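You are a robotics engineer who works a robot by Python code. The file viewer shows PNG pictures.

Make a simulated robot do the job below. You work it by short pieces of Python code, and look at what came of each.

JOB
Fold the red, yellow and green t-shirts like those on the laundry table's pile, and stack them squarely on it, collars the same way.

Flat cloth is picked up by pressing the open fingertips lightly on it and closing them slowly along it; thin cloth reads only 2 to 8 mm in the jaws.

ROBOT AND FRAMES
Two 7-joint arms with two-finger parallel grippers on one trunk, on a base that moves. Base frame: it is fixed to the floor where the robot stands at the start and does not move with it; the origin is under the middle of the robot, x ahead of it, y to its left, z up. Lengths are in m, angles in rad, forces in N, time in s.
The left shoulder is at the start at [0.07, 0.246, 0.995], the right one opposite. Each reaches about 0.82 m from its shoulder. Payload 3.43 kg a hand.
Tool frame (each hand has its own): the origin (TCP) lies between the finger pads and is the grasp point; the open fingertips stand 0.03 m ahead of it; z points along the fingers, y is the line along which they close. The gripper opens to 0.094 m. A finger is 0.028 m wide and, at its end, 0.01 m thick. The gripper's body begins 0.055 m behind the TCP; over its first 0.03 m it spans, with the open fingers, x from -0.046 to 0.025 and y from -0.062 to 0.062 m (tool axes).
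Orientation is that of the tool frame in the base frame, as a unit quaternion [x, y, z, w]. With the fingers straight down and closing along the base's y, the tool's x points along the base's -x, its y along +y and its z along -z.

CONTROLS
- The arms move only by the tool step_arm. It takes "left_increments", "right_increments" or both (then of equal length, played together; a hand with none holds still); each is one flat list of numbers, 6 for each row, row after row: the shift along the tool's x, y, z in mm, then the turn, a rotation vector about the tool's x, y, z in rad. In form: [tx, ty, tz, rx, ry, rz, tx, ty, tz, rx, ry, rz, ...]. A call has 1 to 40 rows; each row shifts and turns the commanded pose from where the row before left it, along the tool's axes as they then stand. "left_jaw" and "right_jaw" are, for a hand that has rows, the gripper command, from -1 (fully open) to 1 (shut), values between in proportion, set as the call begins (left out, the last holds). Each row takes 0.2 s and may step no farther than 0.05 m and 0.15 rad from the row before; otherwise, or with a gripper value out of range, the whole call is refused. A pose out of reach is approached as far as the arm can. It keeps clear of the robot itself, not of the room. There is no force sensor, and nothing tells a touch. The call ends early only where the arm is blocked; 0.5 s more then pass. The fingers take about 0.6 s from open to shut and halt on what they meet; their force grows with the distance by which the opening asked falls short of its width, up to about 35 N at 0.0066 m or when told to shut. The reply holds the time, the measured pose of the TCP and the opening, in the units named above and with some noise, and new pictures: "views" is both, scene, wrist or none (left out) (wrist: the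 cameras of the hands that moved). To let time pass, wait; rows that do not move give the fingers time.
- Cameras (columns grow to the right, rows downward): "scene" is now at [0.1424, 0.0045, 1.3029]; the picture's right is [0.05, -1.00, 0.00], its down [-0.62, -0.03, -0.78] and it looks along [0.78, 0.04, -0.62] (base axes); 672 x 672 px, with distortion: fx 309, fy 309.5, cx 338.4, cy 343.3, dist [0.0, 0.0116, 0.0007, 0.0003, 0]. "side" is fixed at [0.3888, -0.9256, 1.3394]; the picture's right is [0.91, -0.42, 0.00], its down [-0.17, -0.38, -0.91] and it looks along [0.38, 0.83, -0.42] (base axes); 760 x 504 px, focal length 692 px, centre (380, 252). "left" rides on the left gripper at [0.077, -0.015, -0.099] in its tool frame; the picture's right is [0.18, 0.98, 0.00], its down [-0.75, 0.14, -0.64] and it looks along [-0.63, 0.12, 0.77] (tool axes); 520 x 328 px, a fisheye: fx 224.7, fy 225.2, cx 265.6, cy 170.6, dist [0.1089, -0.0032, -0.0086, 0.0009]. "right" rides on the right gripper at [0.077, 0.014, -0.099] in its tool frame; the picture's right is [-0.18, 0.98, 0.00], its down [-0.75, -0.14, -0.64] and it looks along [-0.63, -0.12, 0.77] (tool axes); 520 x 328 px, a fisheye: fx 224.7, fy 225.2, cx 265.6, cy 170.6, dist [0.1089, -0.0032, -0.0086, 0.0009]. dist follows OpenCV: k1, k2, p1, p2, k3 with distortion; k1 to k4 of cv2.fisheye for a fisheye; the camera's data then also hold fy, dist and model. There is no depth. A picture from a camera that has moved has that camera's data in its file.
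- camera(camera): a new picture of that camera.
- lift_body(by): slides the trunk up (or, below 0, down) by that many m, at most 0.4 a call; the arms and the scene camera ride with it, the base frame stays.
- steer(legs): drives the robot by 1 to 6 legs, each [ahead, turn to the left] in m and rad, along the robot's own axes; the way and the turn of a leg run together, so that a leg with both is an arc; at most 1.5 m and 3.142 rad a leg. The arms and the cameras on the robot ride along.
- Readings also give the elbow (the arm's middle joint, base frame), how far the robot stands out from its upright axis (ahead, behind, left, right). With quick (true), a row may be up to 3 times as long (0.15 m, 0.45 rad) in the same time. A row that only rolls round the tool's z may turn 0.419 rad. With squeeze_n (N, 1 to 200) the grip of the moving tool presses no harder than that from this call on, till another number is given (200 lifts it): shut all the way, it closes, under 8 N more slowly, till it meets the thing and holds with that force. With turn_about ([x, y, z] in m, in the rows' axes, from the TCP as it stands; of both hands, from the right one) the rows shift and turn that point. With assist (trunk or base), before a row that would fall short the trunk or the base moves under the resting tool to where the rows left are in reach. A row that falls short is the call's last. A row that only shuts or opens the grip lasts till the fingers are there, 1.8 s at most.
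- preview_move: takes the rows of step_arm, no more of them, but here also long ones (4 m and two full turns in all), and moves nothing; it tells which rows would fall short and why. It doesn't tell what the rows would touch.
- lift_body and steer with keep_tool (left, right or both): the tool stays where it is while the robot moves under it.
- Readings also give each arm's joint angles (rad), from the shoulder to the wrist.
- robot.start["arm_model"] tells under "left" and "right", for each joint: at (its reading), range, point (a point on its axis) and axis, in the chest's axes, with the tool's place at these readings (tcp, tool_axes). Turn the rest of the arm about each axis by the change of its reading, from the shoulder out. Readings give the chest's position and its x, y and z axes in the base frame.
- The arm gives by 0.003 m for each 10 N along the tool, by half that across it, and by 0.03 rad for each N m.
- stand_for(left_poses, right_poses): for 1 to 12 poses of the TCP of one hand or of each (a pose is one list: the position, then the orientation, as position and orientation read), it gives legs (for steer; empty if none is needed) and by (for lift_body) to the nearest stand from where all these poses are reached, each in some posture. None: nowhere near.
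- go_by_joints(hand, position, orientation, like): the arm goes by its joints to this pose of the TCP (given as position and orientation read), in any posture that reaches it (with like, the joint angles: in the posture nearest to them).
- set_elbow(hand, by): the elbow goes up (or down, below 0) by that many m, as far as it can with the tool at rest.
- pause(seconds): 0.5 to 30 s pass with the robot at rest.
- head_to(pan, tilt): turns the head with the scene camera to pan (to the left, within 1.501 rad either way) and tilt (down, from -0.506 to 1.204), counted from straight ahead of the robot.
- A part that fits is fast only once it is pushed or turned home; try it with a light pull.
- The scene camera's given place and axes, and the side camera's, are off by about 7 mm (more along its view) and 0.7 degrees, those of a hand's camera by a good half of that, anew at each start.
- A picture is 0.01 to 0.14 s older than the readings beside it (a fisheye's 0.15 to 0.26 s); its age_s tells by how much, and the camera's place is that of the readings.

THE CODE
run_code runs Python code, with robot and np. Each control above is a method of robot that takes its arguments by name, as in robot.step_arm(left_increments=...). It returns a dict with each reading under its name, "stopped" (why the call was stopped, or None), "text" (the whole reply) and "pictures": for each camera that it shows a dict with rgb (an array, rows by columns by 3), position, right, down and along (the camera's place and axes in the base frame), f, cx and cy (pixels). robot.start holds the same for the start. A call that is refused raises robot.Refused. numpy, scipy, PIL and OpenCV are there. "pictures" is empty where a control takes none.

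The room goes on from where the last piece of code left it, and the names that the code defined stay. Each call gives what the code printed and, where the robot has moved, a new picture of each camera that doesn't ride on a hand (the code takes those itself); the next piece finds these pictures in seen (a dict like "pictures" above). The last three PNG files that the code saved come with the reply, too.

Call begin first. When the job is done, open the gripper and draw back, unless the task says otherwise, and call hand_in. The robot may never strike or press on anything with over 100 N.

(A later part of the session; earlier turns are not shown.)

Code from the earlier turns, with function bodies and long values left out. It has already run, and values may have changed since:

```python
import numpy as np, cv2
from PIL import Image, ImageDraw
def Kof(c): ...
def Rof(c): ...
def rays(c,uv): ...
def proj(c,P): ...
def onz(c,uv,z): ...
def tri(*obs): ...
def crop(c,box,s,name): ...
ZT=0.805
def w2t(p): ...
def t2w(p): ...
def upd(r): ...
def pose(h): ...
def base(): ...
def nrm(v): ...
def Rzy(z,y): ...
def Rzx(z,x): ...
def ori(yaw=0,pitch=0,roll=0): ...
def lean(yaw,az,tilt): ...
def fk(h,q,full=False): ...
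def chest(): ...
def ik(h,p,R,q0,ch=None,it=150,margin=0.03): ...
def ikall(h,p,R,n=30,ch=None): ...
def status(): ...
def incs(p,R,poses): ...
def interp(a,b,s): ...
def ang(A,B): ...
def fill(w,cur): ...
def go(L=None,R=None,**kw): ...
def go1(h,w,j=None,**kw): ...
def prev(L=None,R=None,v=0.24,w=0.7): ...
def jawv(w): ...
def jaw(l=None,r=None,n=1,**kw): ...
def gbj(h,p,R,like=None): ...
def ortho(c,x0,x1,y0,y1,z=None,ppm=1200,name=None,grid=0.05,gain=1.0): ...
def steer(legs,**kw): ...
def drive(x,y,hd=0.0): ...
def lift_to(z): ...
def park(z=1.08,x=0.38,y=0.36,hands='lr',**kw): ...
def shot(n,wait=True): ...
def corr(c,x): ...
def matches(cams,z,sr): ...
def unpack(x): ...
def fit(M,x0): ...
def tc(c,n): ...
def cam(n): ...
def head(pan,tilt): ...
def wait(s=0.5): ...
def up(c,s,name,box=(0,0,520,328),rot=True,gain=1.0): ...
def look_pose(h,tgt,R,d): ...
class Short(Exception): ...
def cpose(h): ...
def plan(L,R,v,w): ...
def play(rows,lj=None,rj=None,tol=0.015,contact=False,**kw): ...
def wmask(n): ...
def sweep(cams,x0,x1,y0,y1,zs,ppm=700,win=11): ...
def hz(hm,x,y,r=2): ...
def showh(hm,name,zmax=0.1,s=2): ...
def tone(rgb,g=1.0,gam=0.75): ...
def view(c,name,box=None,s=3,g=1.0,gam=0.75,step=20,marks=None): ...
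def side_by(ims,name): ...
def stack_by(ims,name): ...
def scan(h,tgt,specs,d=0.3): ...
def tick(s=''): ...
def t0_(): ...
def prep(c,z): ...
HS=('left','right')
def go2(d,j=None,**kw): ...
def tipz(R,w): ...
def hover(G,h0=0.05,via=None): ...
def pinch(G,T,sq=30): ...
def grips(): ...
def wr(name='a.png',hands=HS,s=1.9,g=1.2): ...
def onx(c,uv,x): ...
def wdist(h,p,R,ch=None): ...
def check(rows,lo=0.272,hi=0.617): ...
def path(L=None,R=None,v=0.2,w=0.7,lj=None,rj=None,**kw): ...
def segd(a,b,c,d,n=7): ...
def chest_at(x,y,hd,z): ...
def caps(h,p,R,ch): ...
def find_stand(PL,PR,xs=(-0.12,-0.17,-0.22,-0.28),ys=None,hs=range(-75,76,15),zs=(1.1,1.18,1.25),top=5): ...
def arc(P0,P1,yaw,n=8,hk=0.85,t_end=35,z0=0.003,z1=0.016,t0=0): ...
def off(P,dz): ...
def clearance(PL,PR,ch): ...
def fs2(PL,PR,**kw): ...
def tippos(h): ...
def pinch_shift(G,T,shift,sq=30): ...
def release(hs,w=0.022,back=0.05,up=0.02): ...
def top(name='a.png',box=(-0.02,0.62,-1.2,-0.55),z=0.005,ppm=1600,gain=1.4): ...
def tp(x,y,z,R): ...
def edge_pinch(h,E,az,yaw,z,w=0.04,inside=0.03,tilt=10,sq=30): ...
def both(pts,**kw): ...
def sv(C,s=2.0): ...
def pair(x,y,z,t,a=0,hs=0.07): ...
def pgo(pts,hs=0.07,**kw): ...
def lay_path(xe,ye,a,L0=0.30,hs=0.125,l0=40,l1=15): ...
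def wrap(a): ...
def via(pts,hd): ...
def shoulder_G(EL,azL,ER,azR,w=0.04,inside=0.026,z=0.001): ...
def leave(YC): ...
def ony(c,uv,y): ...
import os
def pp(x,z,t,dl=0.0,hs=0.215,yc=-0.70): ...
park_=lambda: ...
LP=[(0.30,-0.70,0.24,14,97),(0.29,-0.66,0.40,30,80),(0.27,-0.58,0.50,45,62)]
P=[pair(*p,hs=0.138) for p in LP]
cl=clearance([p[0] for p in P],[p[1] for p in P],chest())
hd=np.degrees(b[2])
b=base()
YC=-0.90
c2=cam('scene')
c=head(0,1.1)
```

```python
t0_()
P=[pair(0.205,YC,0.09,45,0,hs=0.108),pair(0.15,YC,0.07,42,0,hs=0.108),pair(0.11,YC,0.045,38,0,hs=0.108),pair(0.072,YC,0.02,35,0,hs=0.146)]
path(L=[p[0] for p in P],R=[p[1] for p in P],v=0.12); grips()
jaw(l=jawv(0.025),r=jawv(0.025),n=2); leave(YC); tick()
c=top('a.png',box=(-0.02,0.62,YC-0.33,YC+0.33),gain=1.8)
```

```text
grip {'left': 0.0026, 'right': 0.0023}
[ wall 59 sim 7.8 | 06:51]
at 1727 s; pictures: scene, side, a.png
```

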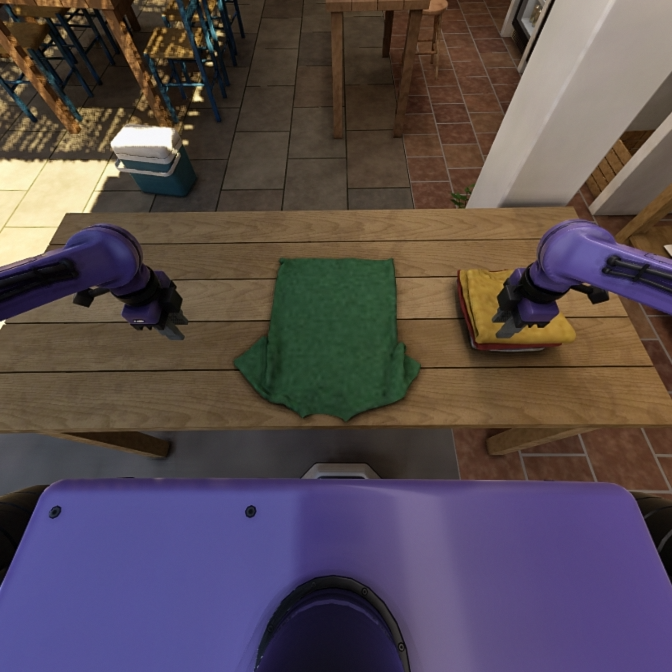

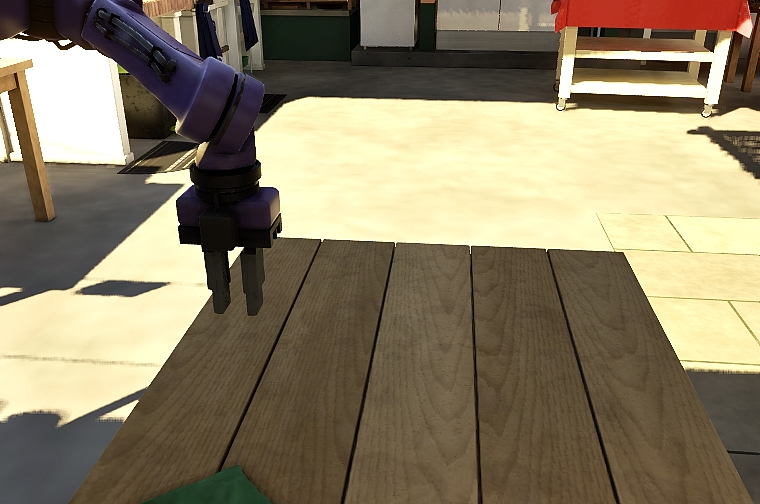

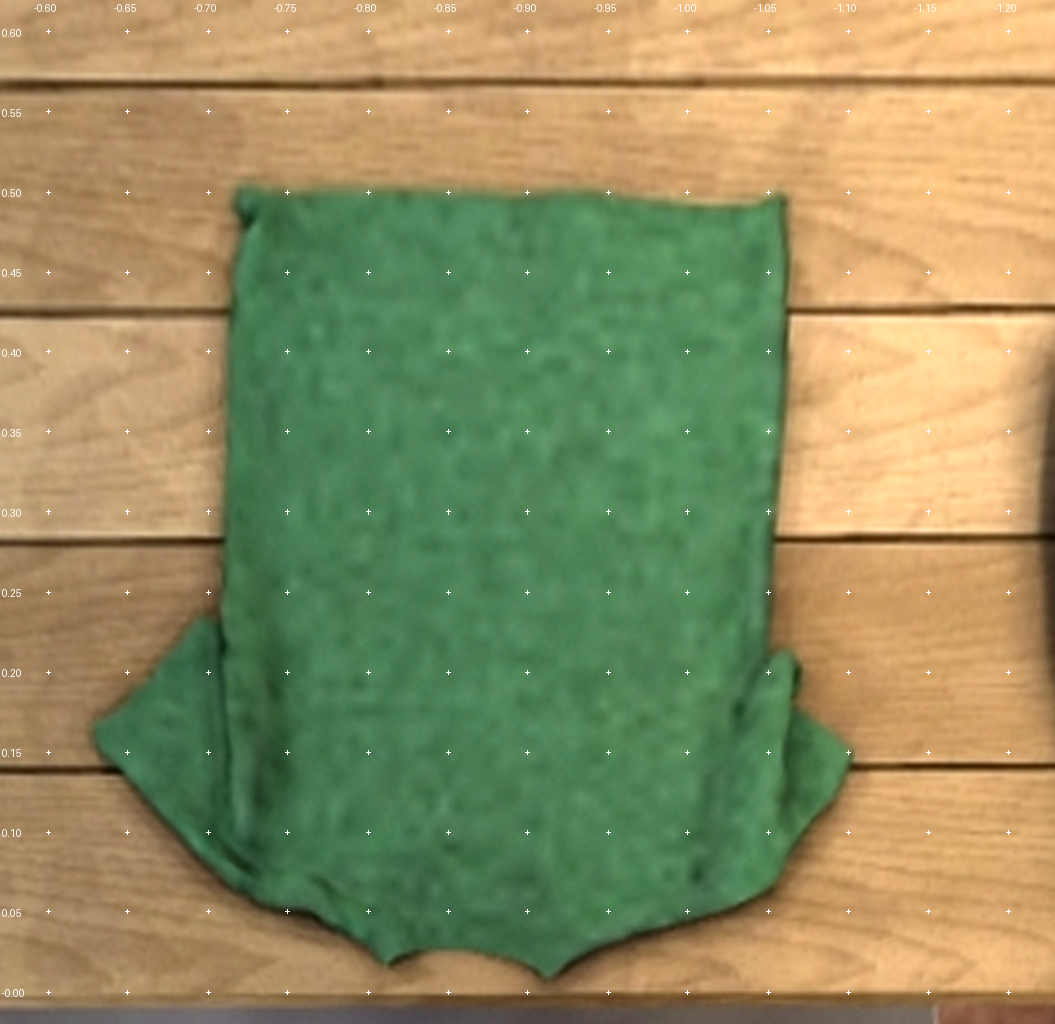

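```python
go2({'left':look_pose('left',[0.16,-0.72,ZT],lean(-90,-90,5),0.27),'right':look_pose('right',[0.15,-1.04,ZT],lean(90,90,5),0.27)},v=0.22,j={'left':-1,'right':-1}); wait(0.5)
C=wr('a.png',s=2.4,g=1.6)
ortho(C['left'],0.02,0.30,-0.86,-0.60,z=ZT+0.005,ppm=2800,name='t1.png',grid=0.02,gain=1.8)
ortho(C['right'],0.02,0.30,-1.14,-0.88,z=ZT+0.005,ppm=2800,name='t2.png',grid=0.02,gain=1.8)
side_by([Image.open('t1.png'),Image.open('t2.png')],'b.png'); os.remove('t1.png'); os.remove('t2.png')
```

```text
at 1729 s; pictures: scene, side, a.png, b.png
```

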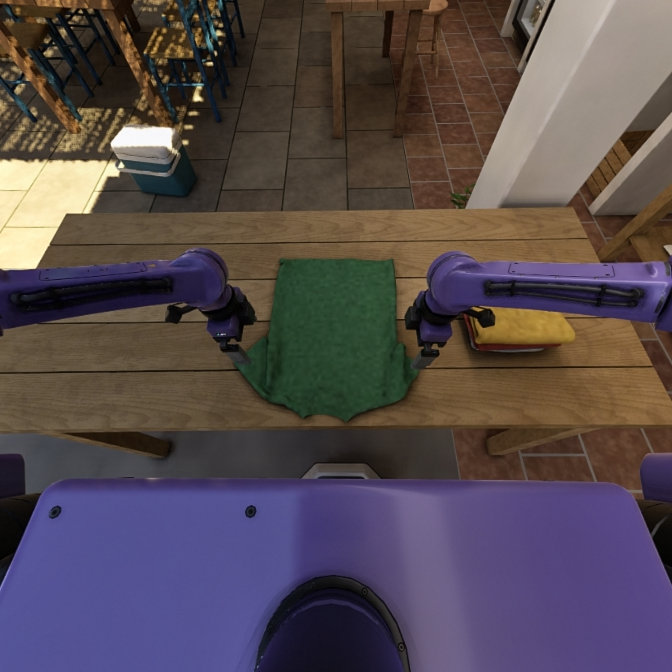

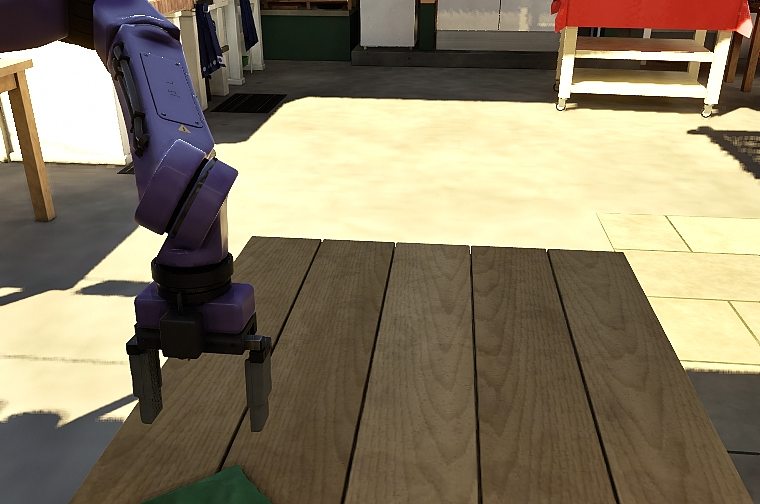

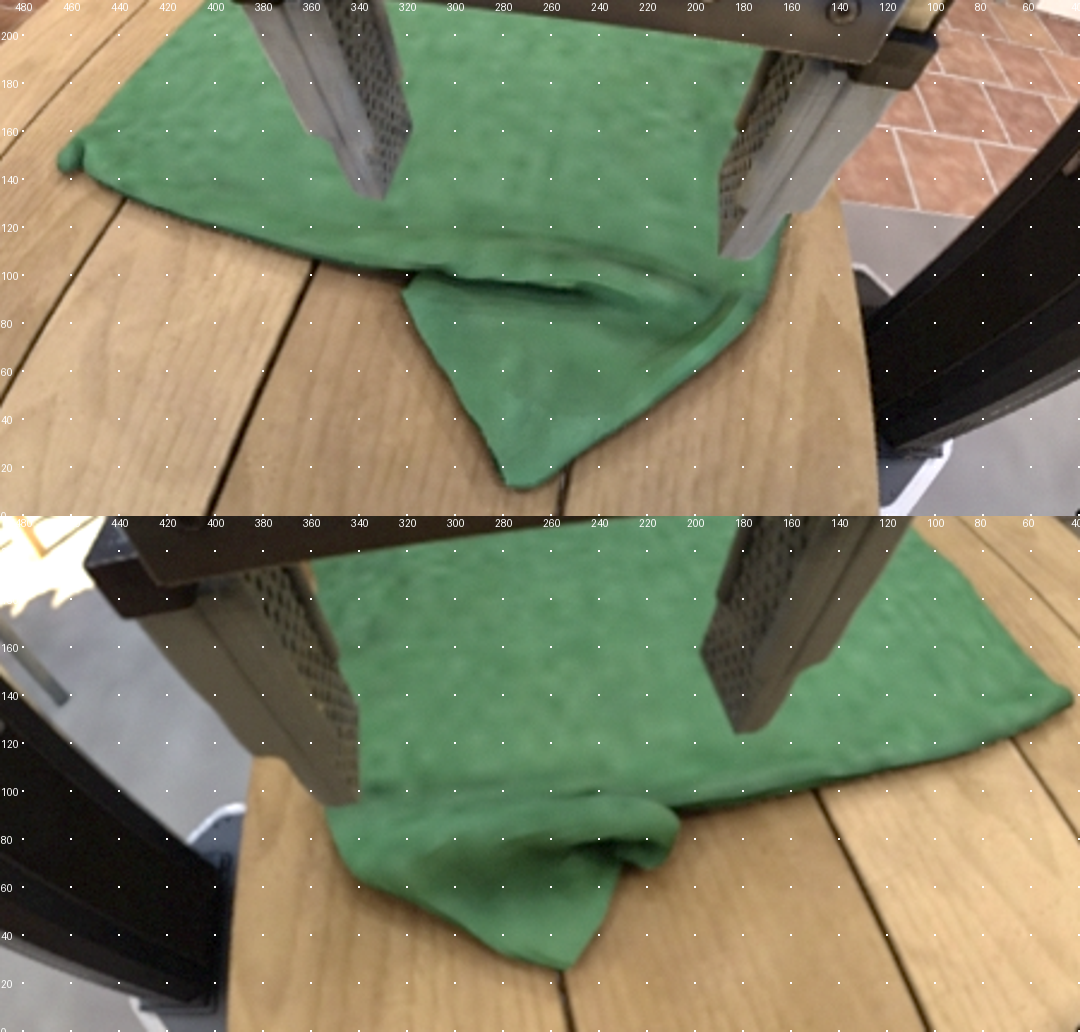

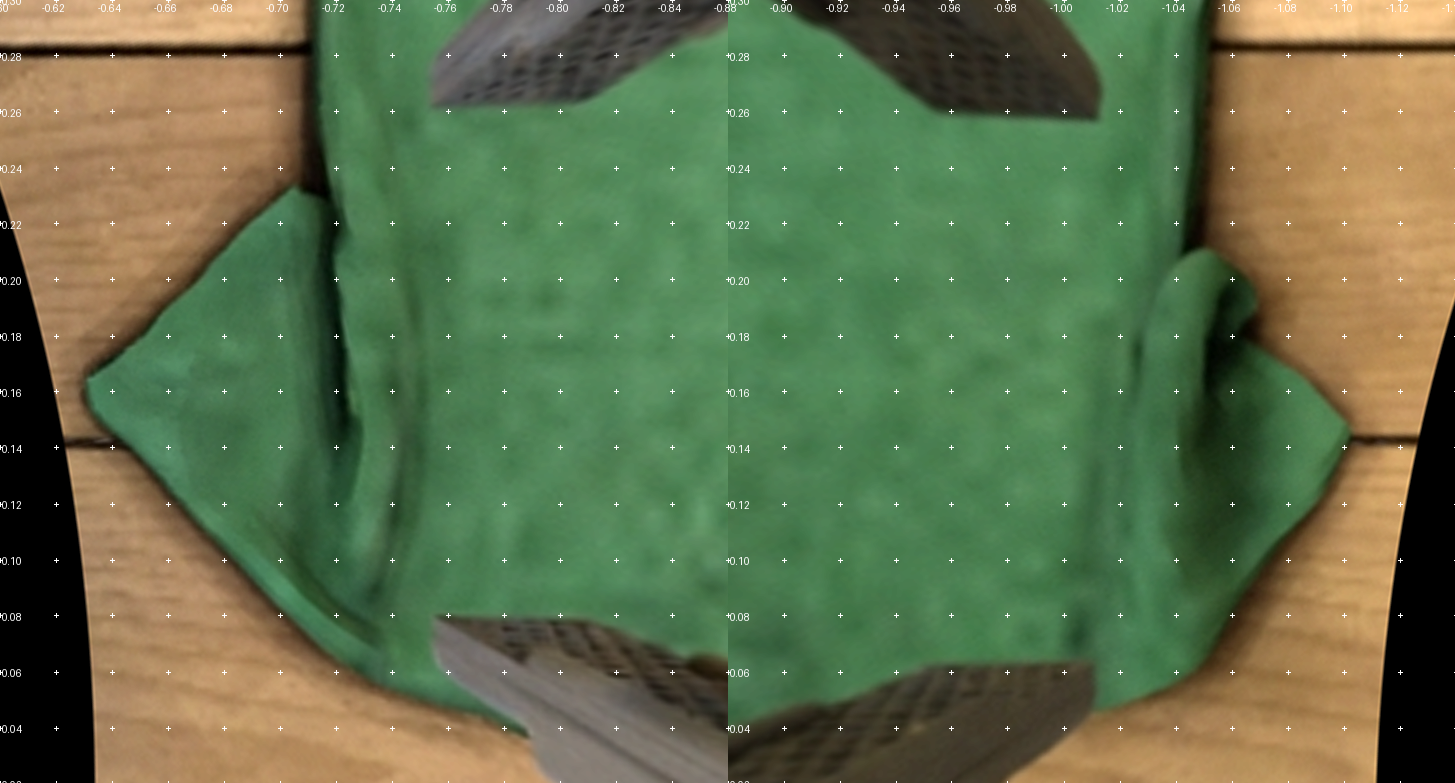

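```python
t0_()
G={'left':(0.158,-0.650,lean(-100,0,0),0.0,0.001),'right':(0.140,-1.086,lean(105,0,0),0.0,0.001)}
T=hover(G,0.04)
go2({h:(T[h],G[h][2]) for h in G},v=0.08,contact=True); print({h:(pose(h)[0]-T[h]).round(4) for h in G})
go2({'left':[(T['left']+[-0.018,0.018,0],lean(-89,0,0)),(T['left']+[-0.036,0.030,0],lean(-78,0,0))],'right':[(T['right']+[-0.018,-0.02,0],lean(90,0,0)),(T['right']+[-0.038,-0.035,0],lean(75,0,0))]},v=0.06,contact=True)
print({h:(pose(h)[0]-T[h]).round(4) for h in G})
c=top('a.png',box=(-0.02,0.62,YC-0.33,YC+0.33),gain=1.8); C=wr('b.png',s=2.2,g=1.6); tick()
```

```text
{'left': array([-0.0012,  0.002 ,  0.0022]), 'right': array([0.0002, 0.0006, 0.0022])}
{'left': array([-0.0367,  0.0305,  0.0028]), 'right': array([-0.0361, -0.0355,  0.0009])}
[ wall 26 sim 5.1 | 06:52]
at 1734 s; pictures: scene, side, a.png, b.png
```

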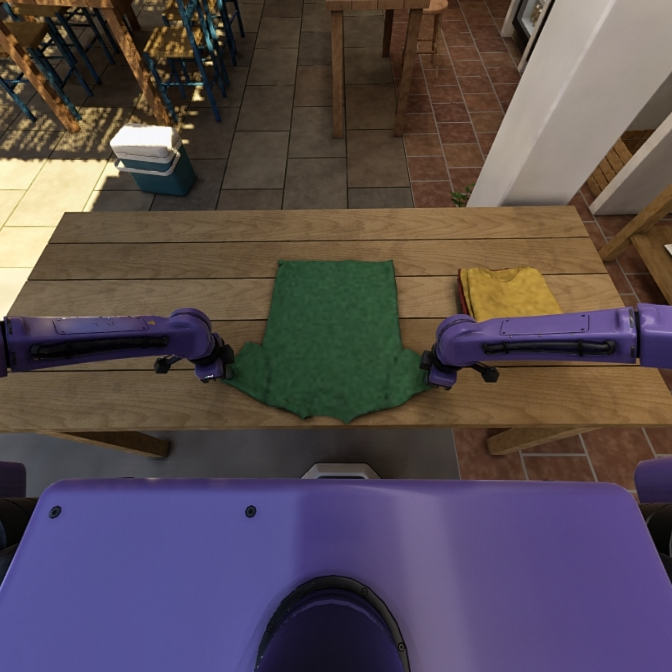

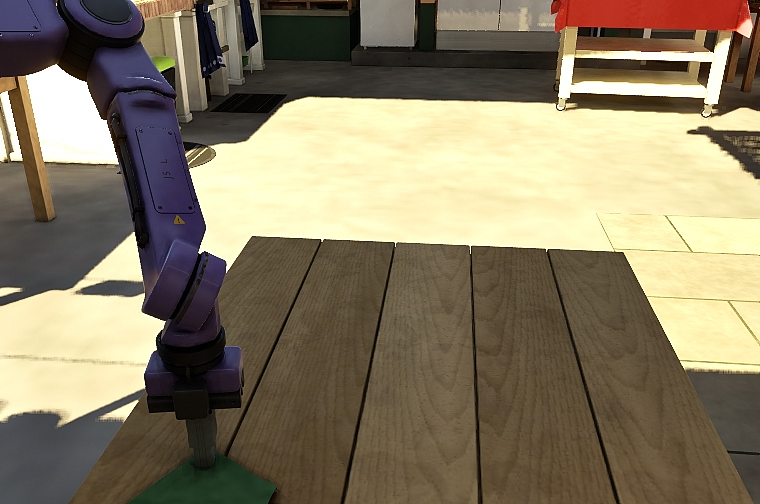

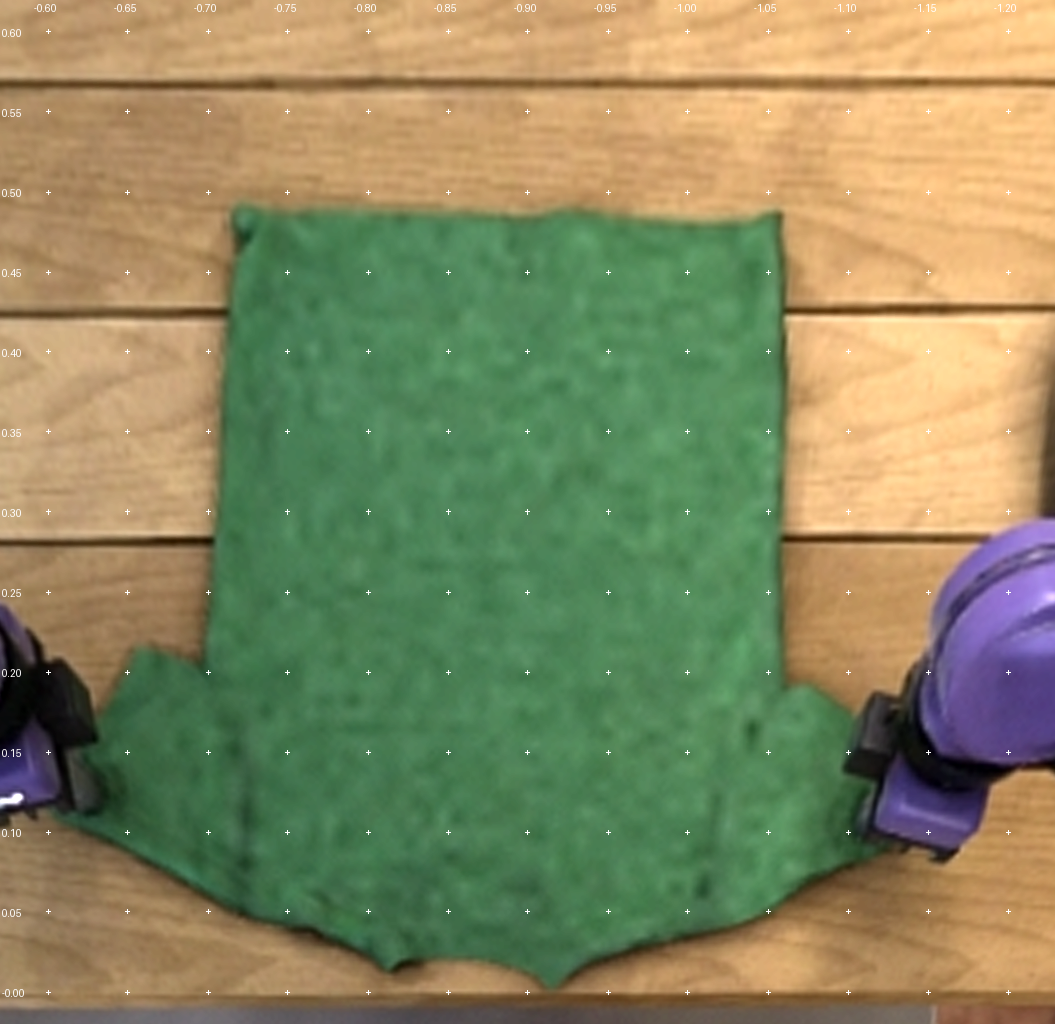

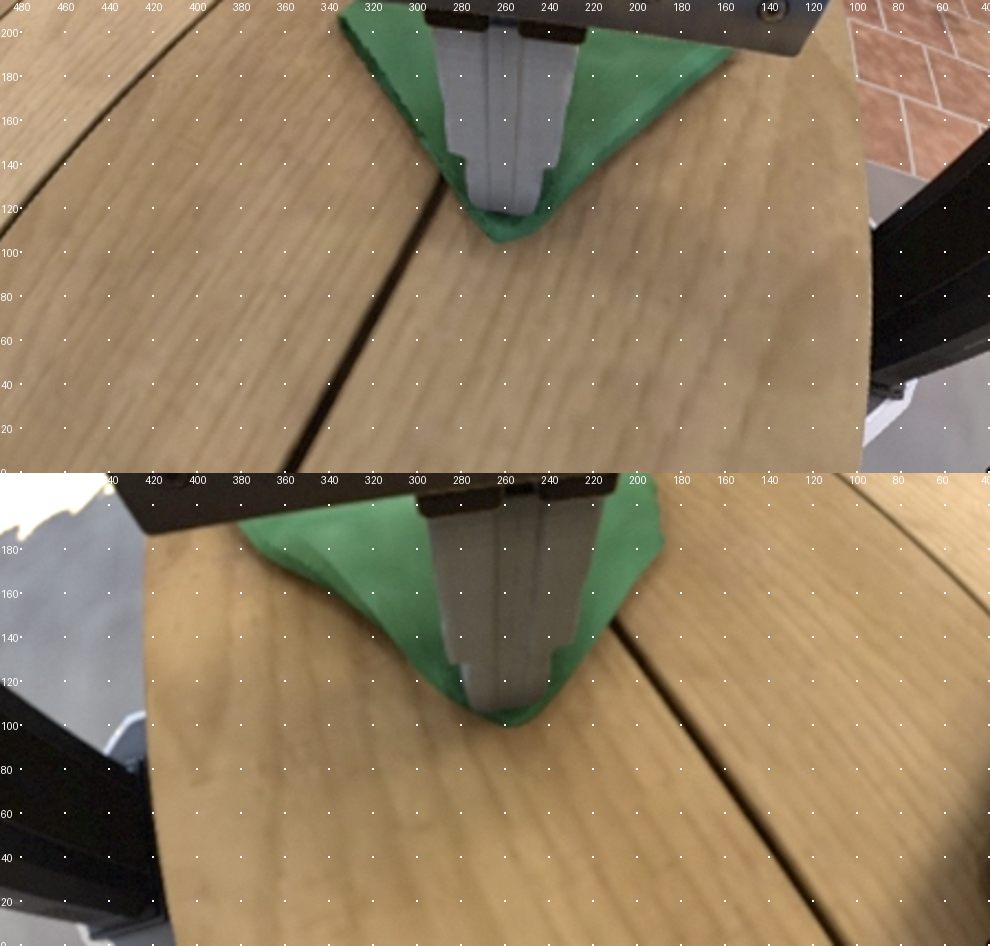

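```python
go2({h:pose(h)[0]+[0,0,0.06] for h in HS},v=0.12)
go2({'left':([0.2,YC+0.45,1.05],lean(-90,0,0)),'right':([0.12,YC-0.45,1.08],lean(90,0,0))},v=0.24)
c=top('a.png',box=(-0.02,0.56,YC-0.28,YC+0.34),ppm=1800,gain=1.8)
```

```text
at 1737 s; pictures: scene, side, a.png
```

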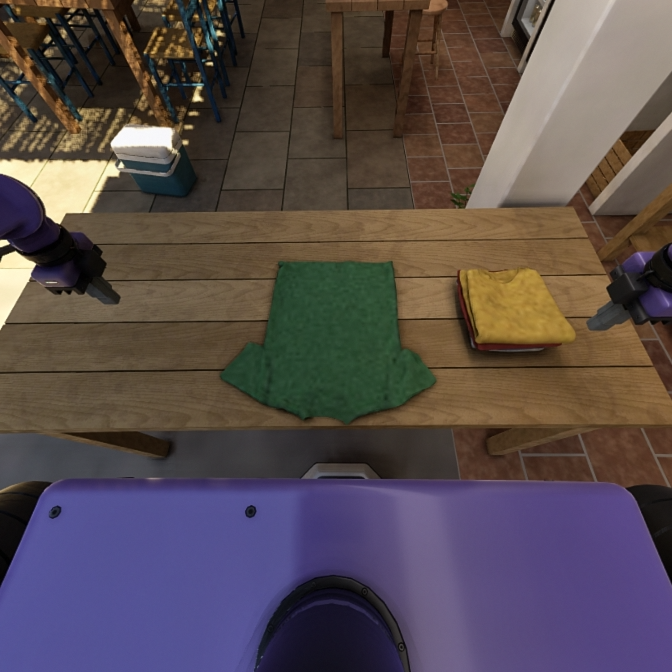

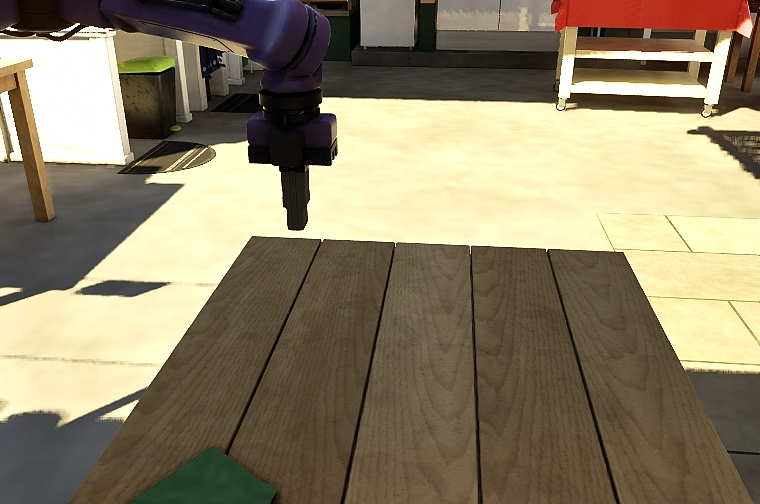

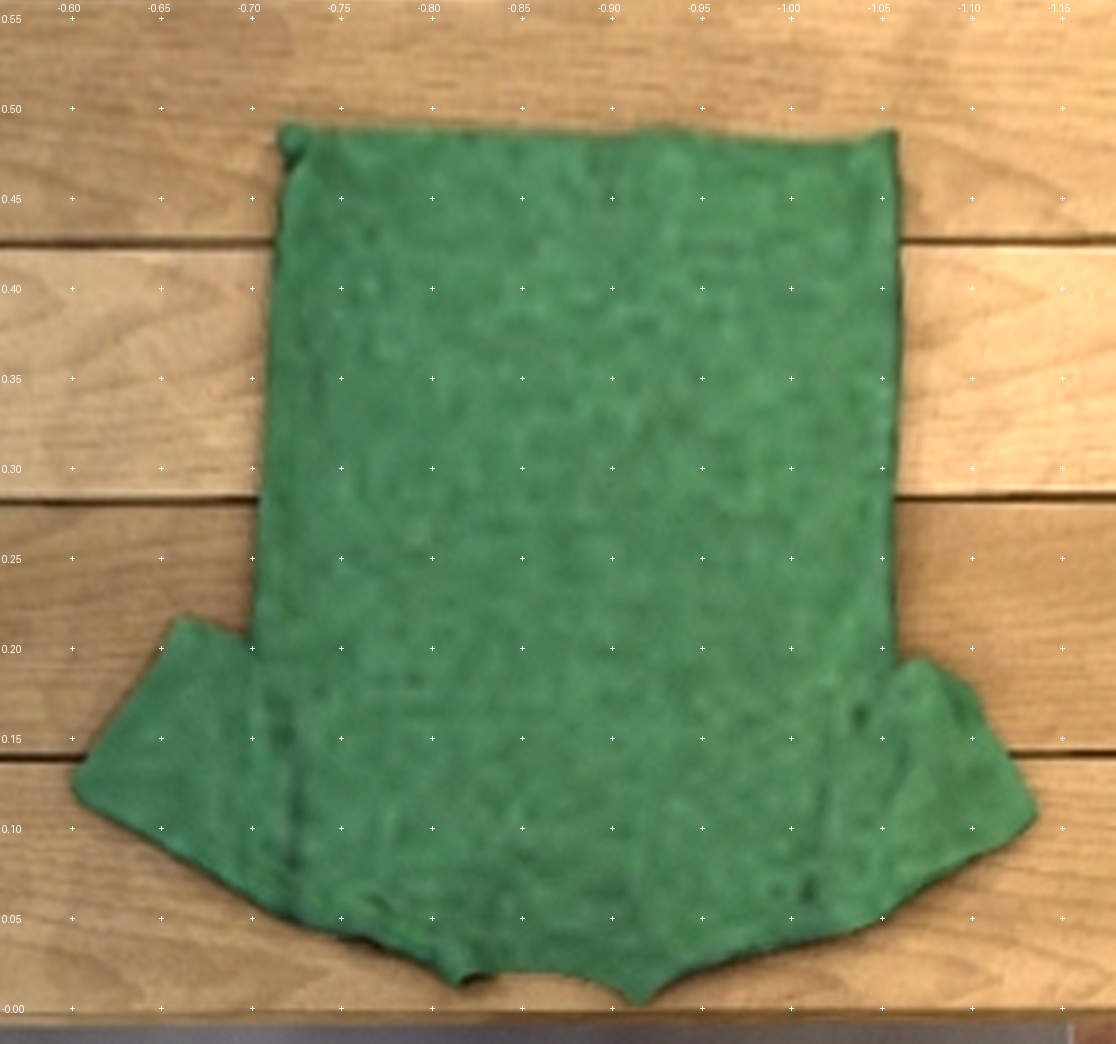

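```python
t0_()
Yc=lambda x:-0.867-0.044*x
def mirror(P,off):
    a=np.array([0,Yc(0)+off]); d=nrm(np.array([1,Yc(1)-Yc(0)])); v=np.array(P[:2])-a
    return a+2*(v@d)*d-v
via([(-0.25,-0.745)],0)
G={'right':(0.110,-1.126,lean(-2,0,0),0.044,-0.0003)}
T=hover(G,0.04,via=1.0)
c1=cam('right'); view(c1,'a.png',s=2.4,g=1.6)
ortho(c1,0.04,0.24,-1.19,-0.99,z=ZT+0.004,ppm=4000,name='b.png',grid=0.02,gain=1.8); tick()
```

```text
legs [[0.0, 1.433], [0.157, 0.0], [0.0, -1.428]]
base [-0.2395 -0.7426 -0.018 ]
[ wall 24 sim 13.4 | 06:53]
at 1751 s; pictures: scene, side, a.png, b.png
```

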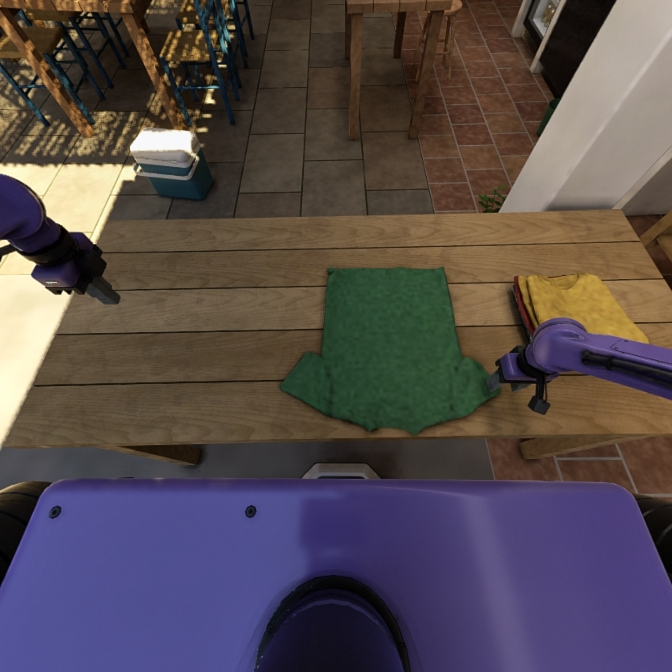

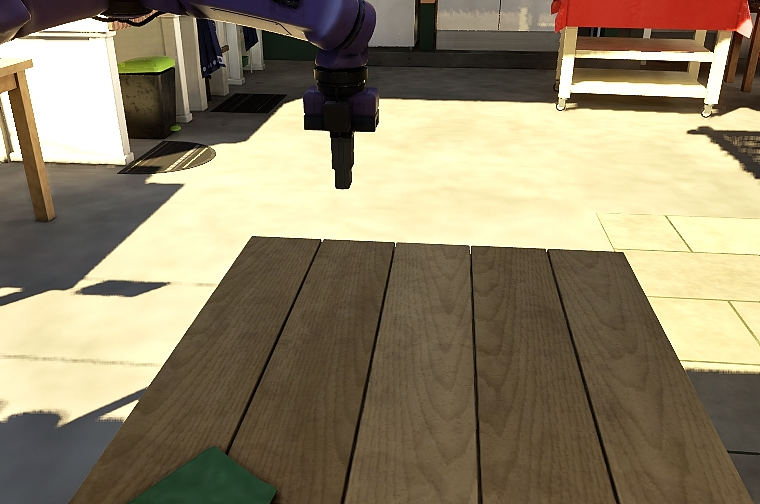

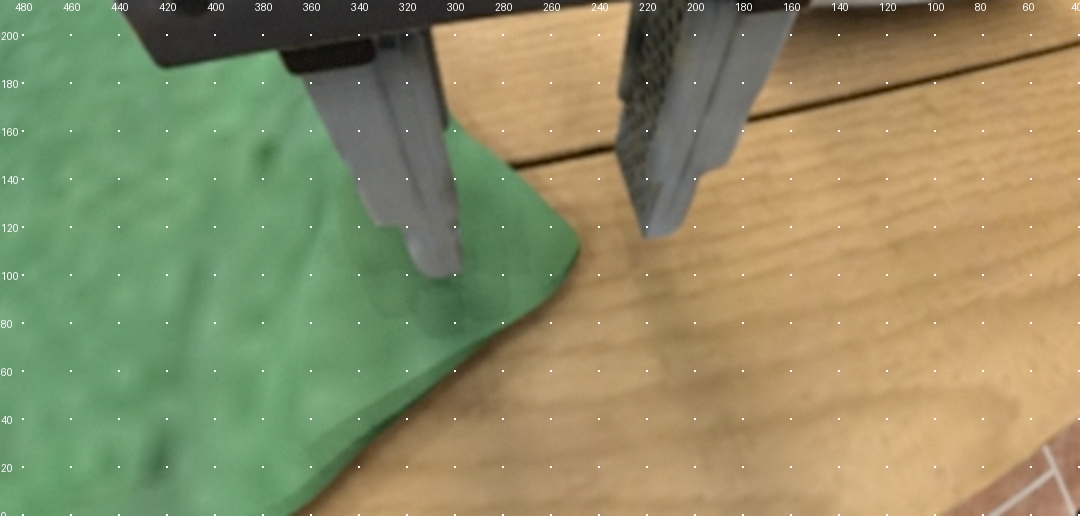

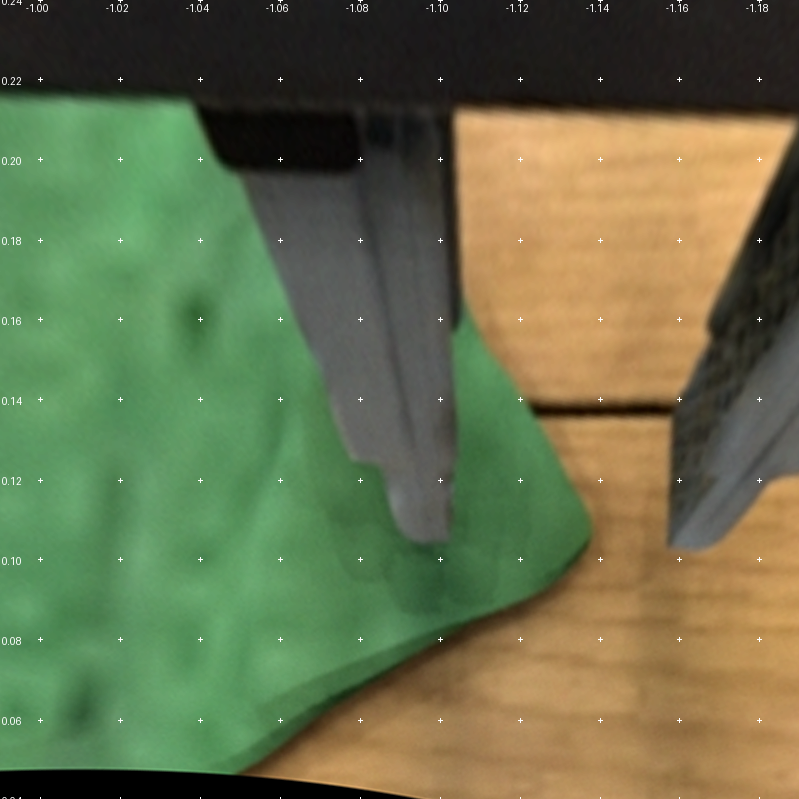

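```python
t0_()
pinch_shift(G,T,{'right':np.array([0.0005,0.014])})
P0=tippos('right')[:2]; P1=mirror((0.111,-1.104),-0.100); print(P0,P1)
A=arc(P0,P1,-2,hk=0.8,z1=0.02)
print([round(wdist('right',*p),3) for p in A])
go1('right',A[1:],v=0.14); grips()
c=top('a.png',box=(-0.02,0.56,YC-0.28,YC+0.34),ppm=1800,gain=1.8); tick()
```

```text
down {'right': array([0.    , 0.0007, 0.0026])}
grip {'left': 0.0001, 'right': 0.0029}
[ 0.1099 -1.1096] [ 0.1226 -0.8403]
[np.float64(0.394), np.float64(0.367), np.float64(0.342), np.float64(0.324), np.float64(0.328), np.float64(0.356), np.float64(0.398), np.float64(0.444), np.float64(0.488)]
grip {'left': 0.0001, 'right': 0.0028}
[ wall 59 sim 6.4 | 06:54]
at 1757 s; pictures: scene, side, a.png
```

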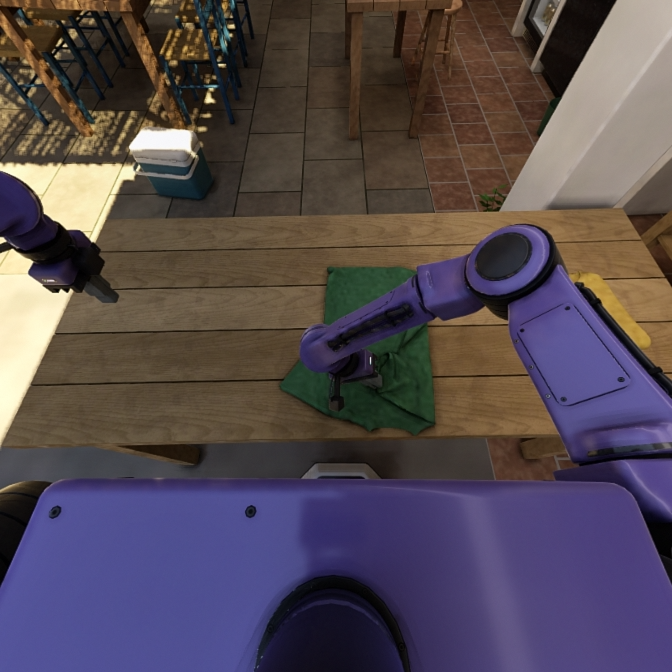

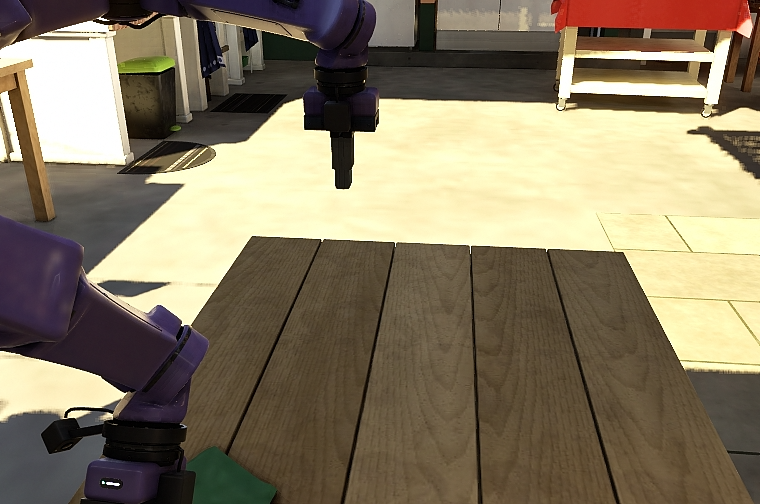

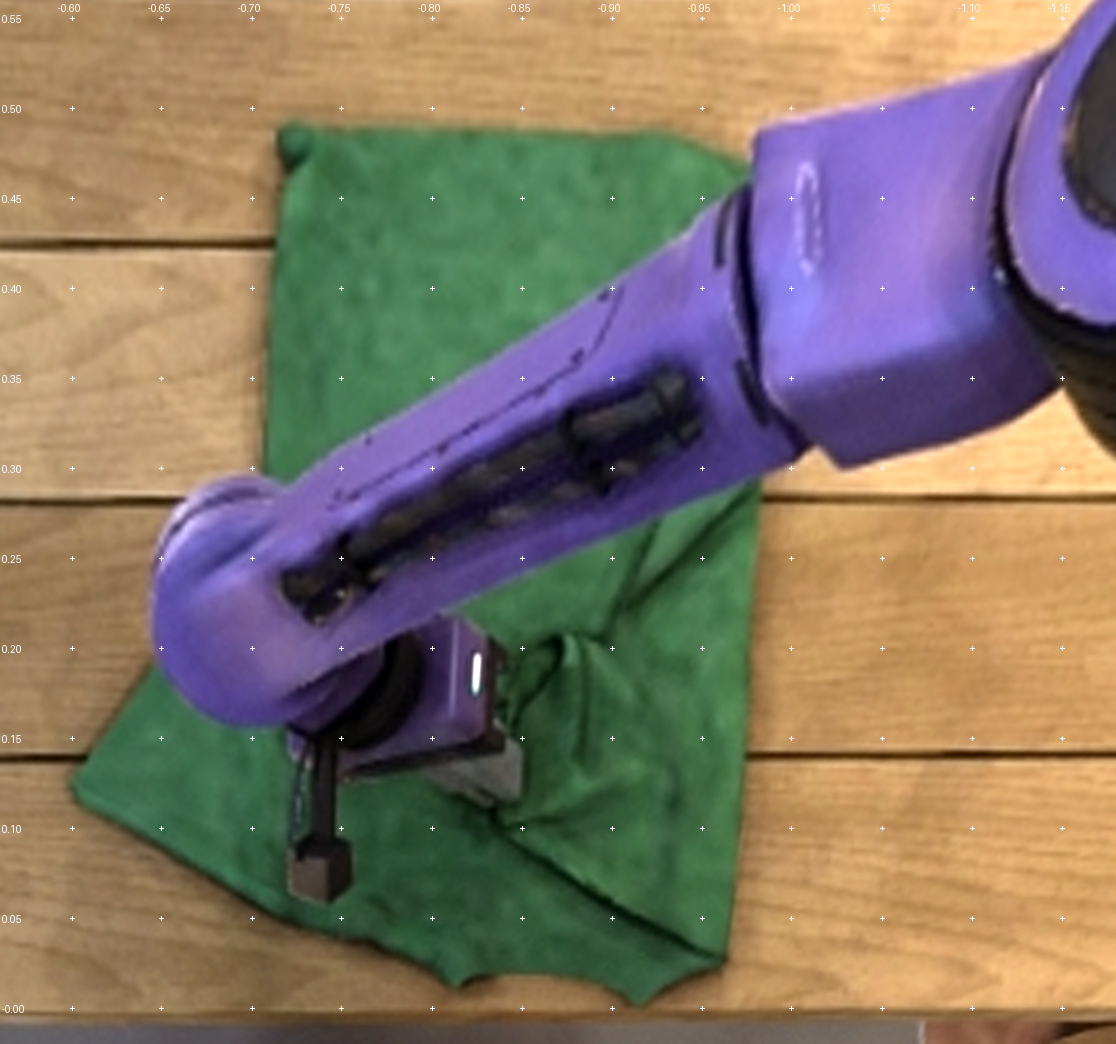

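```python
release(['right'])
go1('right',[tp(0.14,-0.86,0.16,lean(0,-90,10)),tp(0.15,-1.2,0.25,lean(0,0,0))],v=0.22)
c=top('a.png',box=(-0.02,0.56,YC-0.28,YC+0.34),ppm=1800,gain=1.8)
```

```text
at 1763 s; pictures: scene, side, a.png
```

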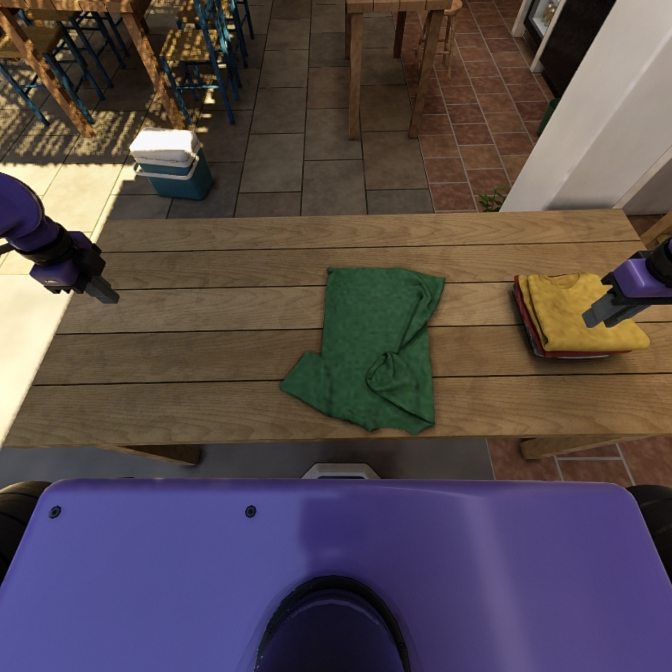

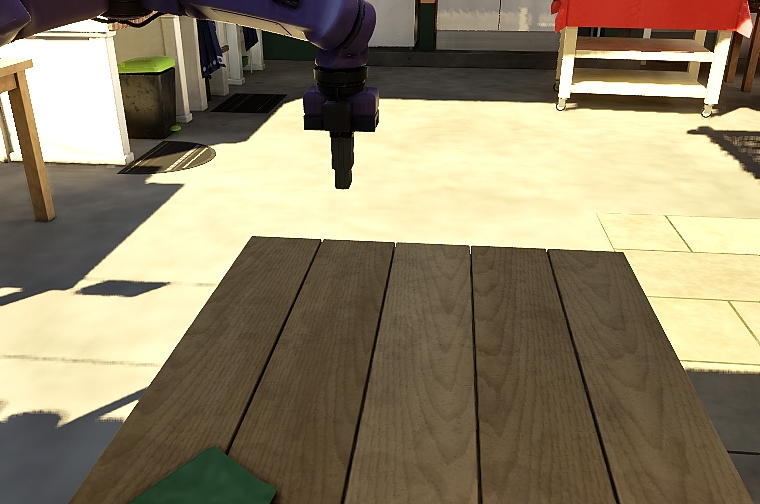

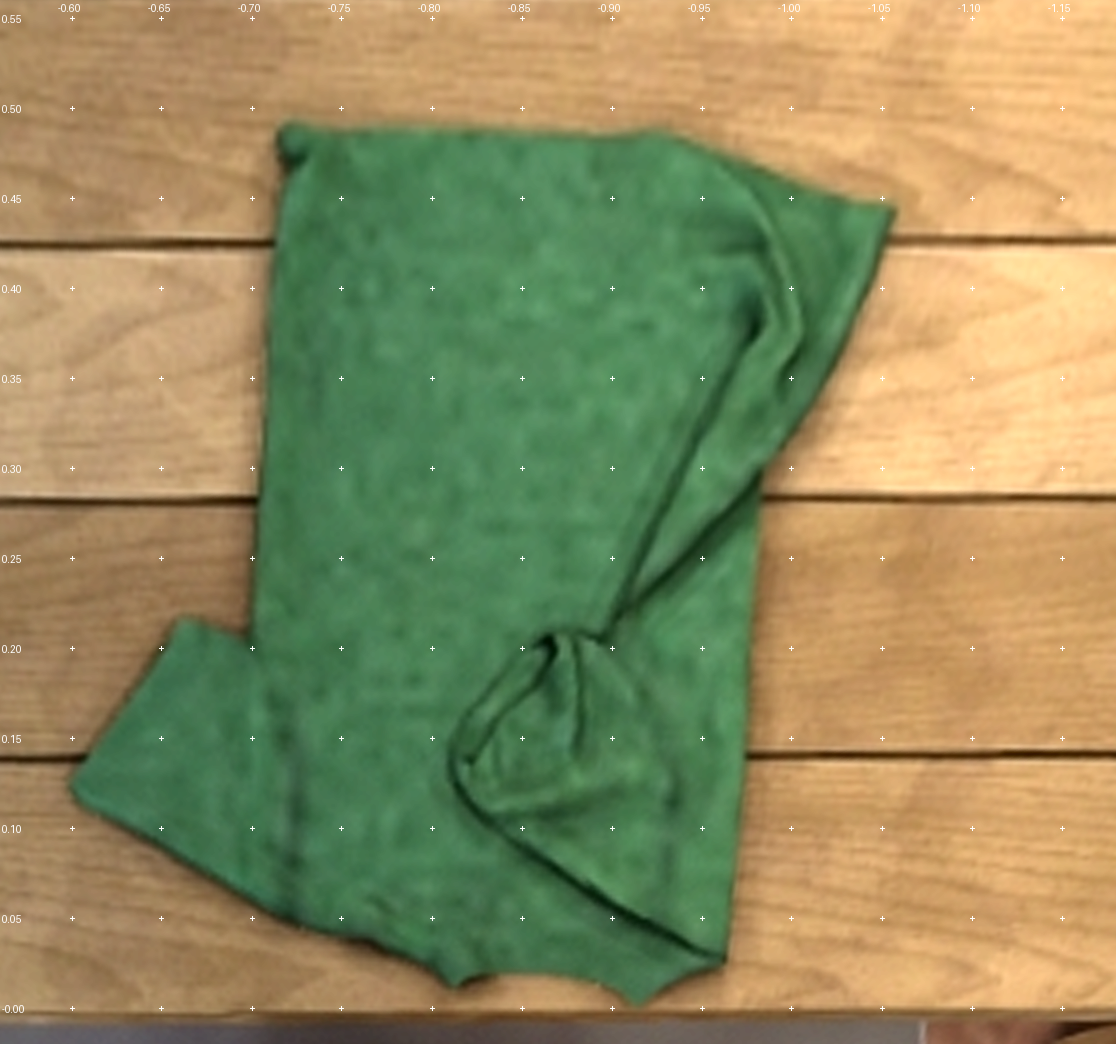

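```python
t0_()
go1('right',tp(0.20,-1.08,0.25,lean(0,0,0)),v=0.22)
b=base(); steer([[-0.12-b[0],0]]); lift_to(1.19); print(base())
G={'right':(0.428,-1.044,lean(-15,0,0),0.044,-0.0003)}
T=hover(G,0.04,via=0.99)
c1=cam('right'); view(c1,'a.png',s=2.4,g=1.6)
ortho(c1,0.33,0.51,-1.11,-0.91,z=ZT+0.004,ppm=4000,name='b.png',grid=0.02,gain=1.8); tick()
```

```text
[-0.1244 -0.7475 -0.015 ]
[ wall 52 sim 7.7 | 06:56]
at 1771 s; pictures: scene, side, a.png, b.png
```

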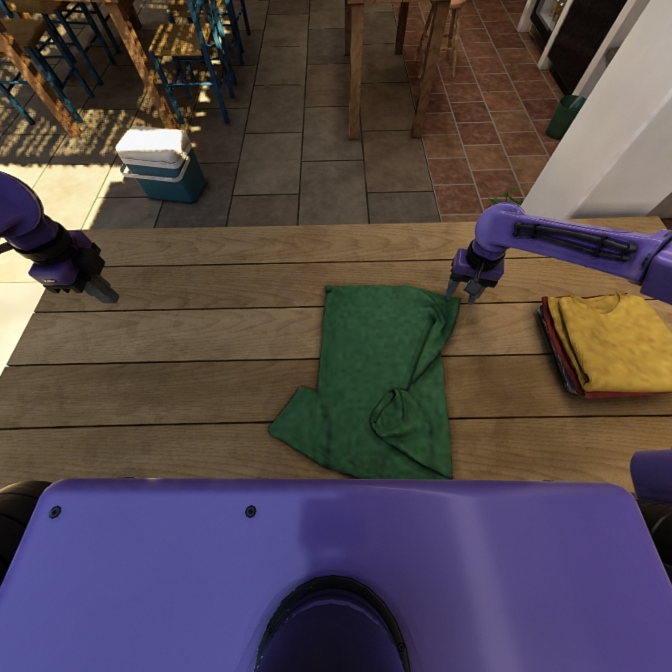

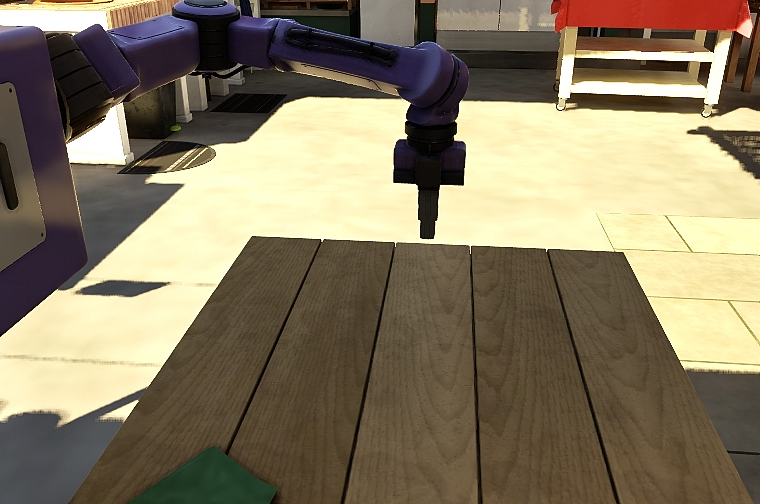

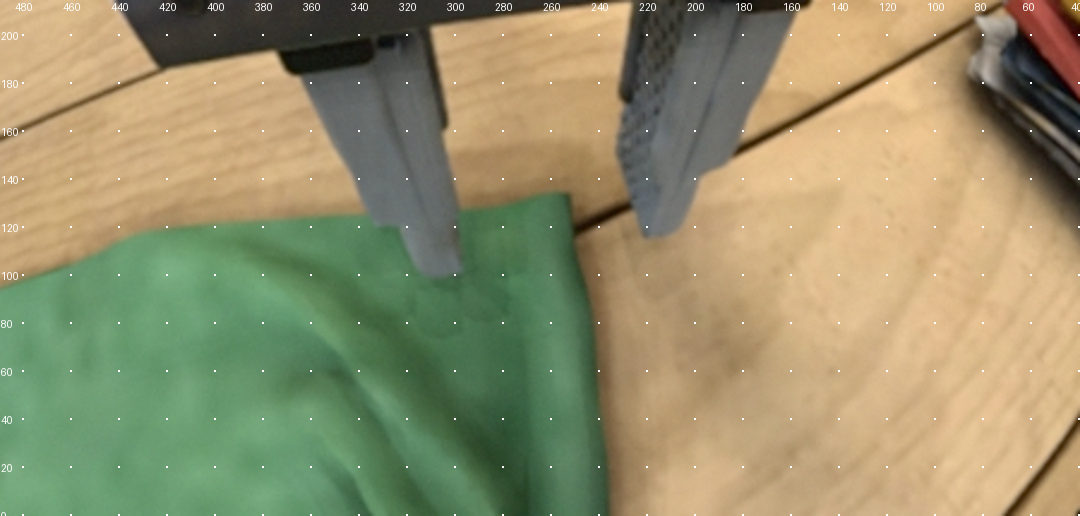

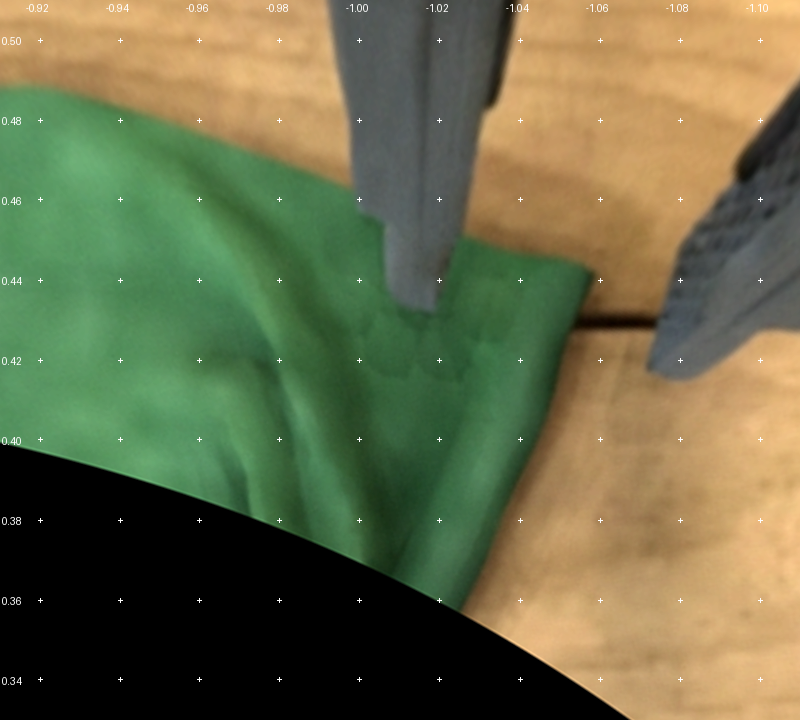

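```python
t0_()
T['right']=T['right']+[0,-0.002,0]
pinch_shift(G,T,{'right':np.array([0.0036,0.0135])})
P1=mirror((0.468,-1.032),-0.100); print(tippos('right'),P1)
W=[tp(0.447,-1.028,0.012,lean(-10,0,0)),tp(0.460,-1.020,0.022,lean(-4,0,0)),tp(0.469,-1.002,0.038,lean(-2,-90,8)),tp(0.474,-0.98,0.042,lean(-2,-90,18)),tp(0.475,-0.958,0.034,lean(-2,-90,28)),tp(0.474,-0.943,0.019,lean(-2,-90,35))]
print([round(wdist('right',*p),3) for p in W])
go1('right',W,v=0.08); grips()
c=top('a.png',box=(-0.02,0.56,YC-0.28,YC+0.34),ppm=1800,gain=1.8); c1=cam('right'); view(c1,'b.png',s=2.4,g=1.6); tick()
```

```text
down {'right': array([0.0009, 0.0029, 0.0031])}
grip {'left': 0.0001, 'right': 0.0034}
[ 0.4336 -1.0323  0.8022] [ 0.4719 -0.9434]
[np.float64(0.532), np.float64(0.541), np.float64(0.546), np.float64(0.557), np.float64(0.575), np.float64(0.593)]
grip {'left': 0.0001, 'right': 0.0034}
[ wall 80 sim 5.4 | 06:58]
at 1776 s; pictures: scene, side, a.png, b.png
```

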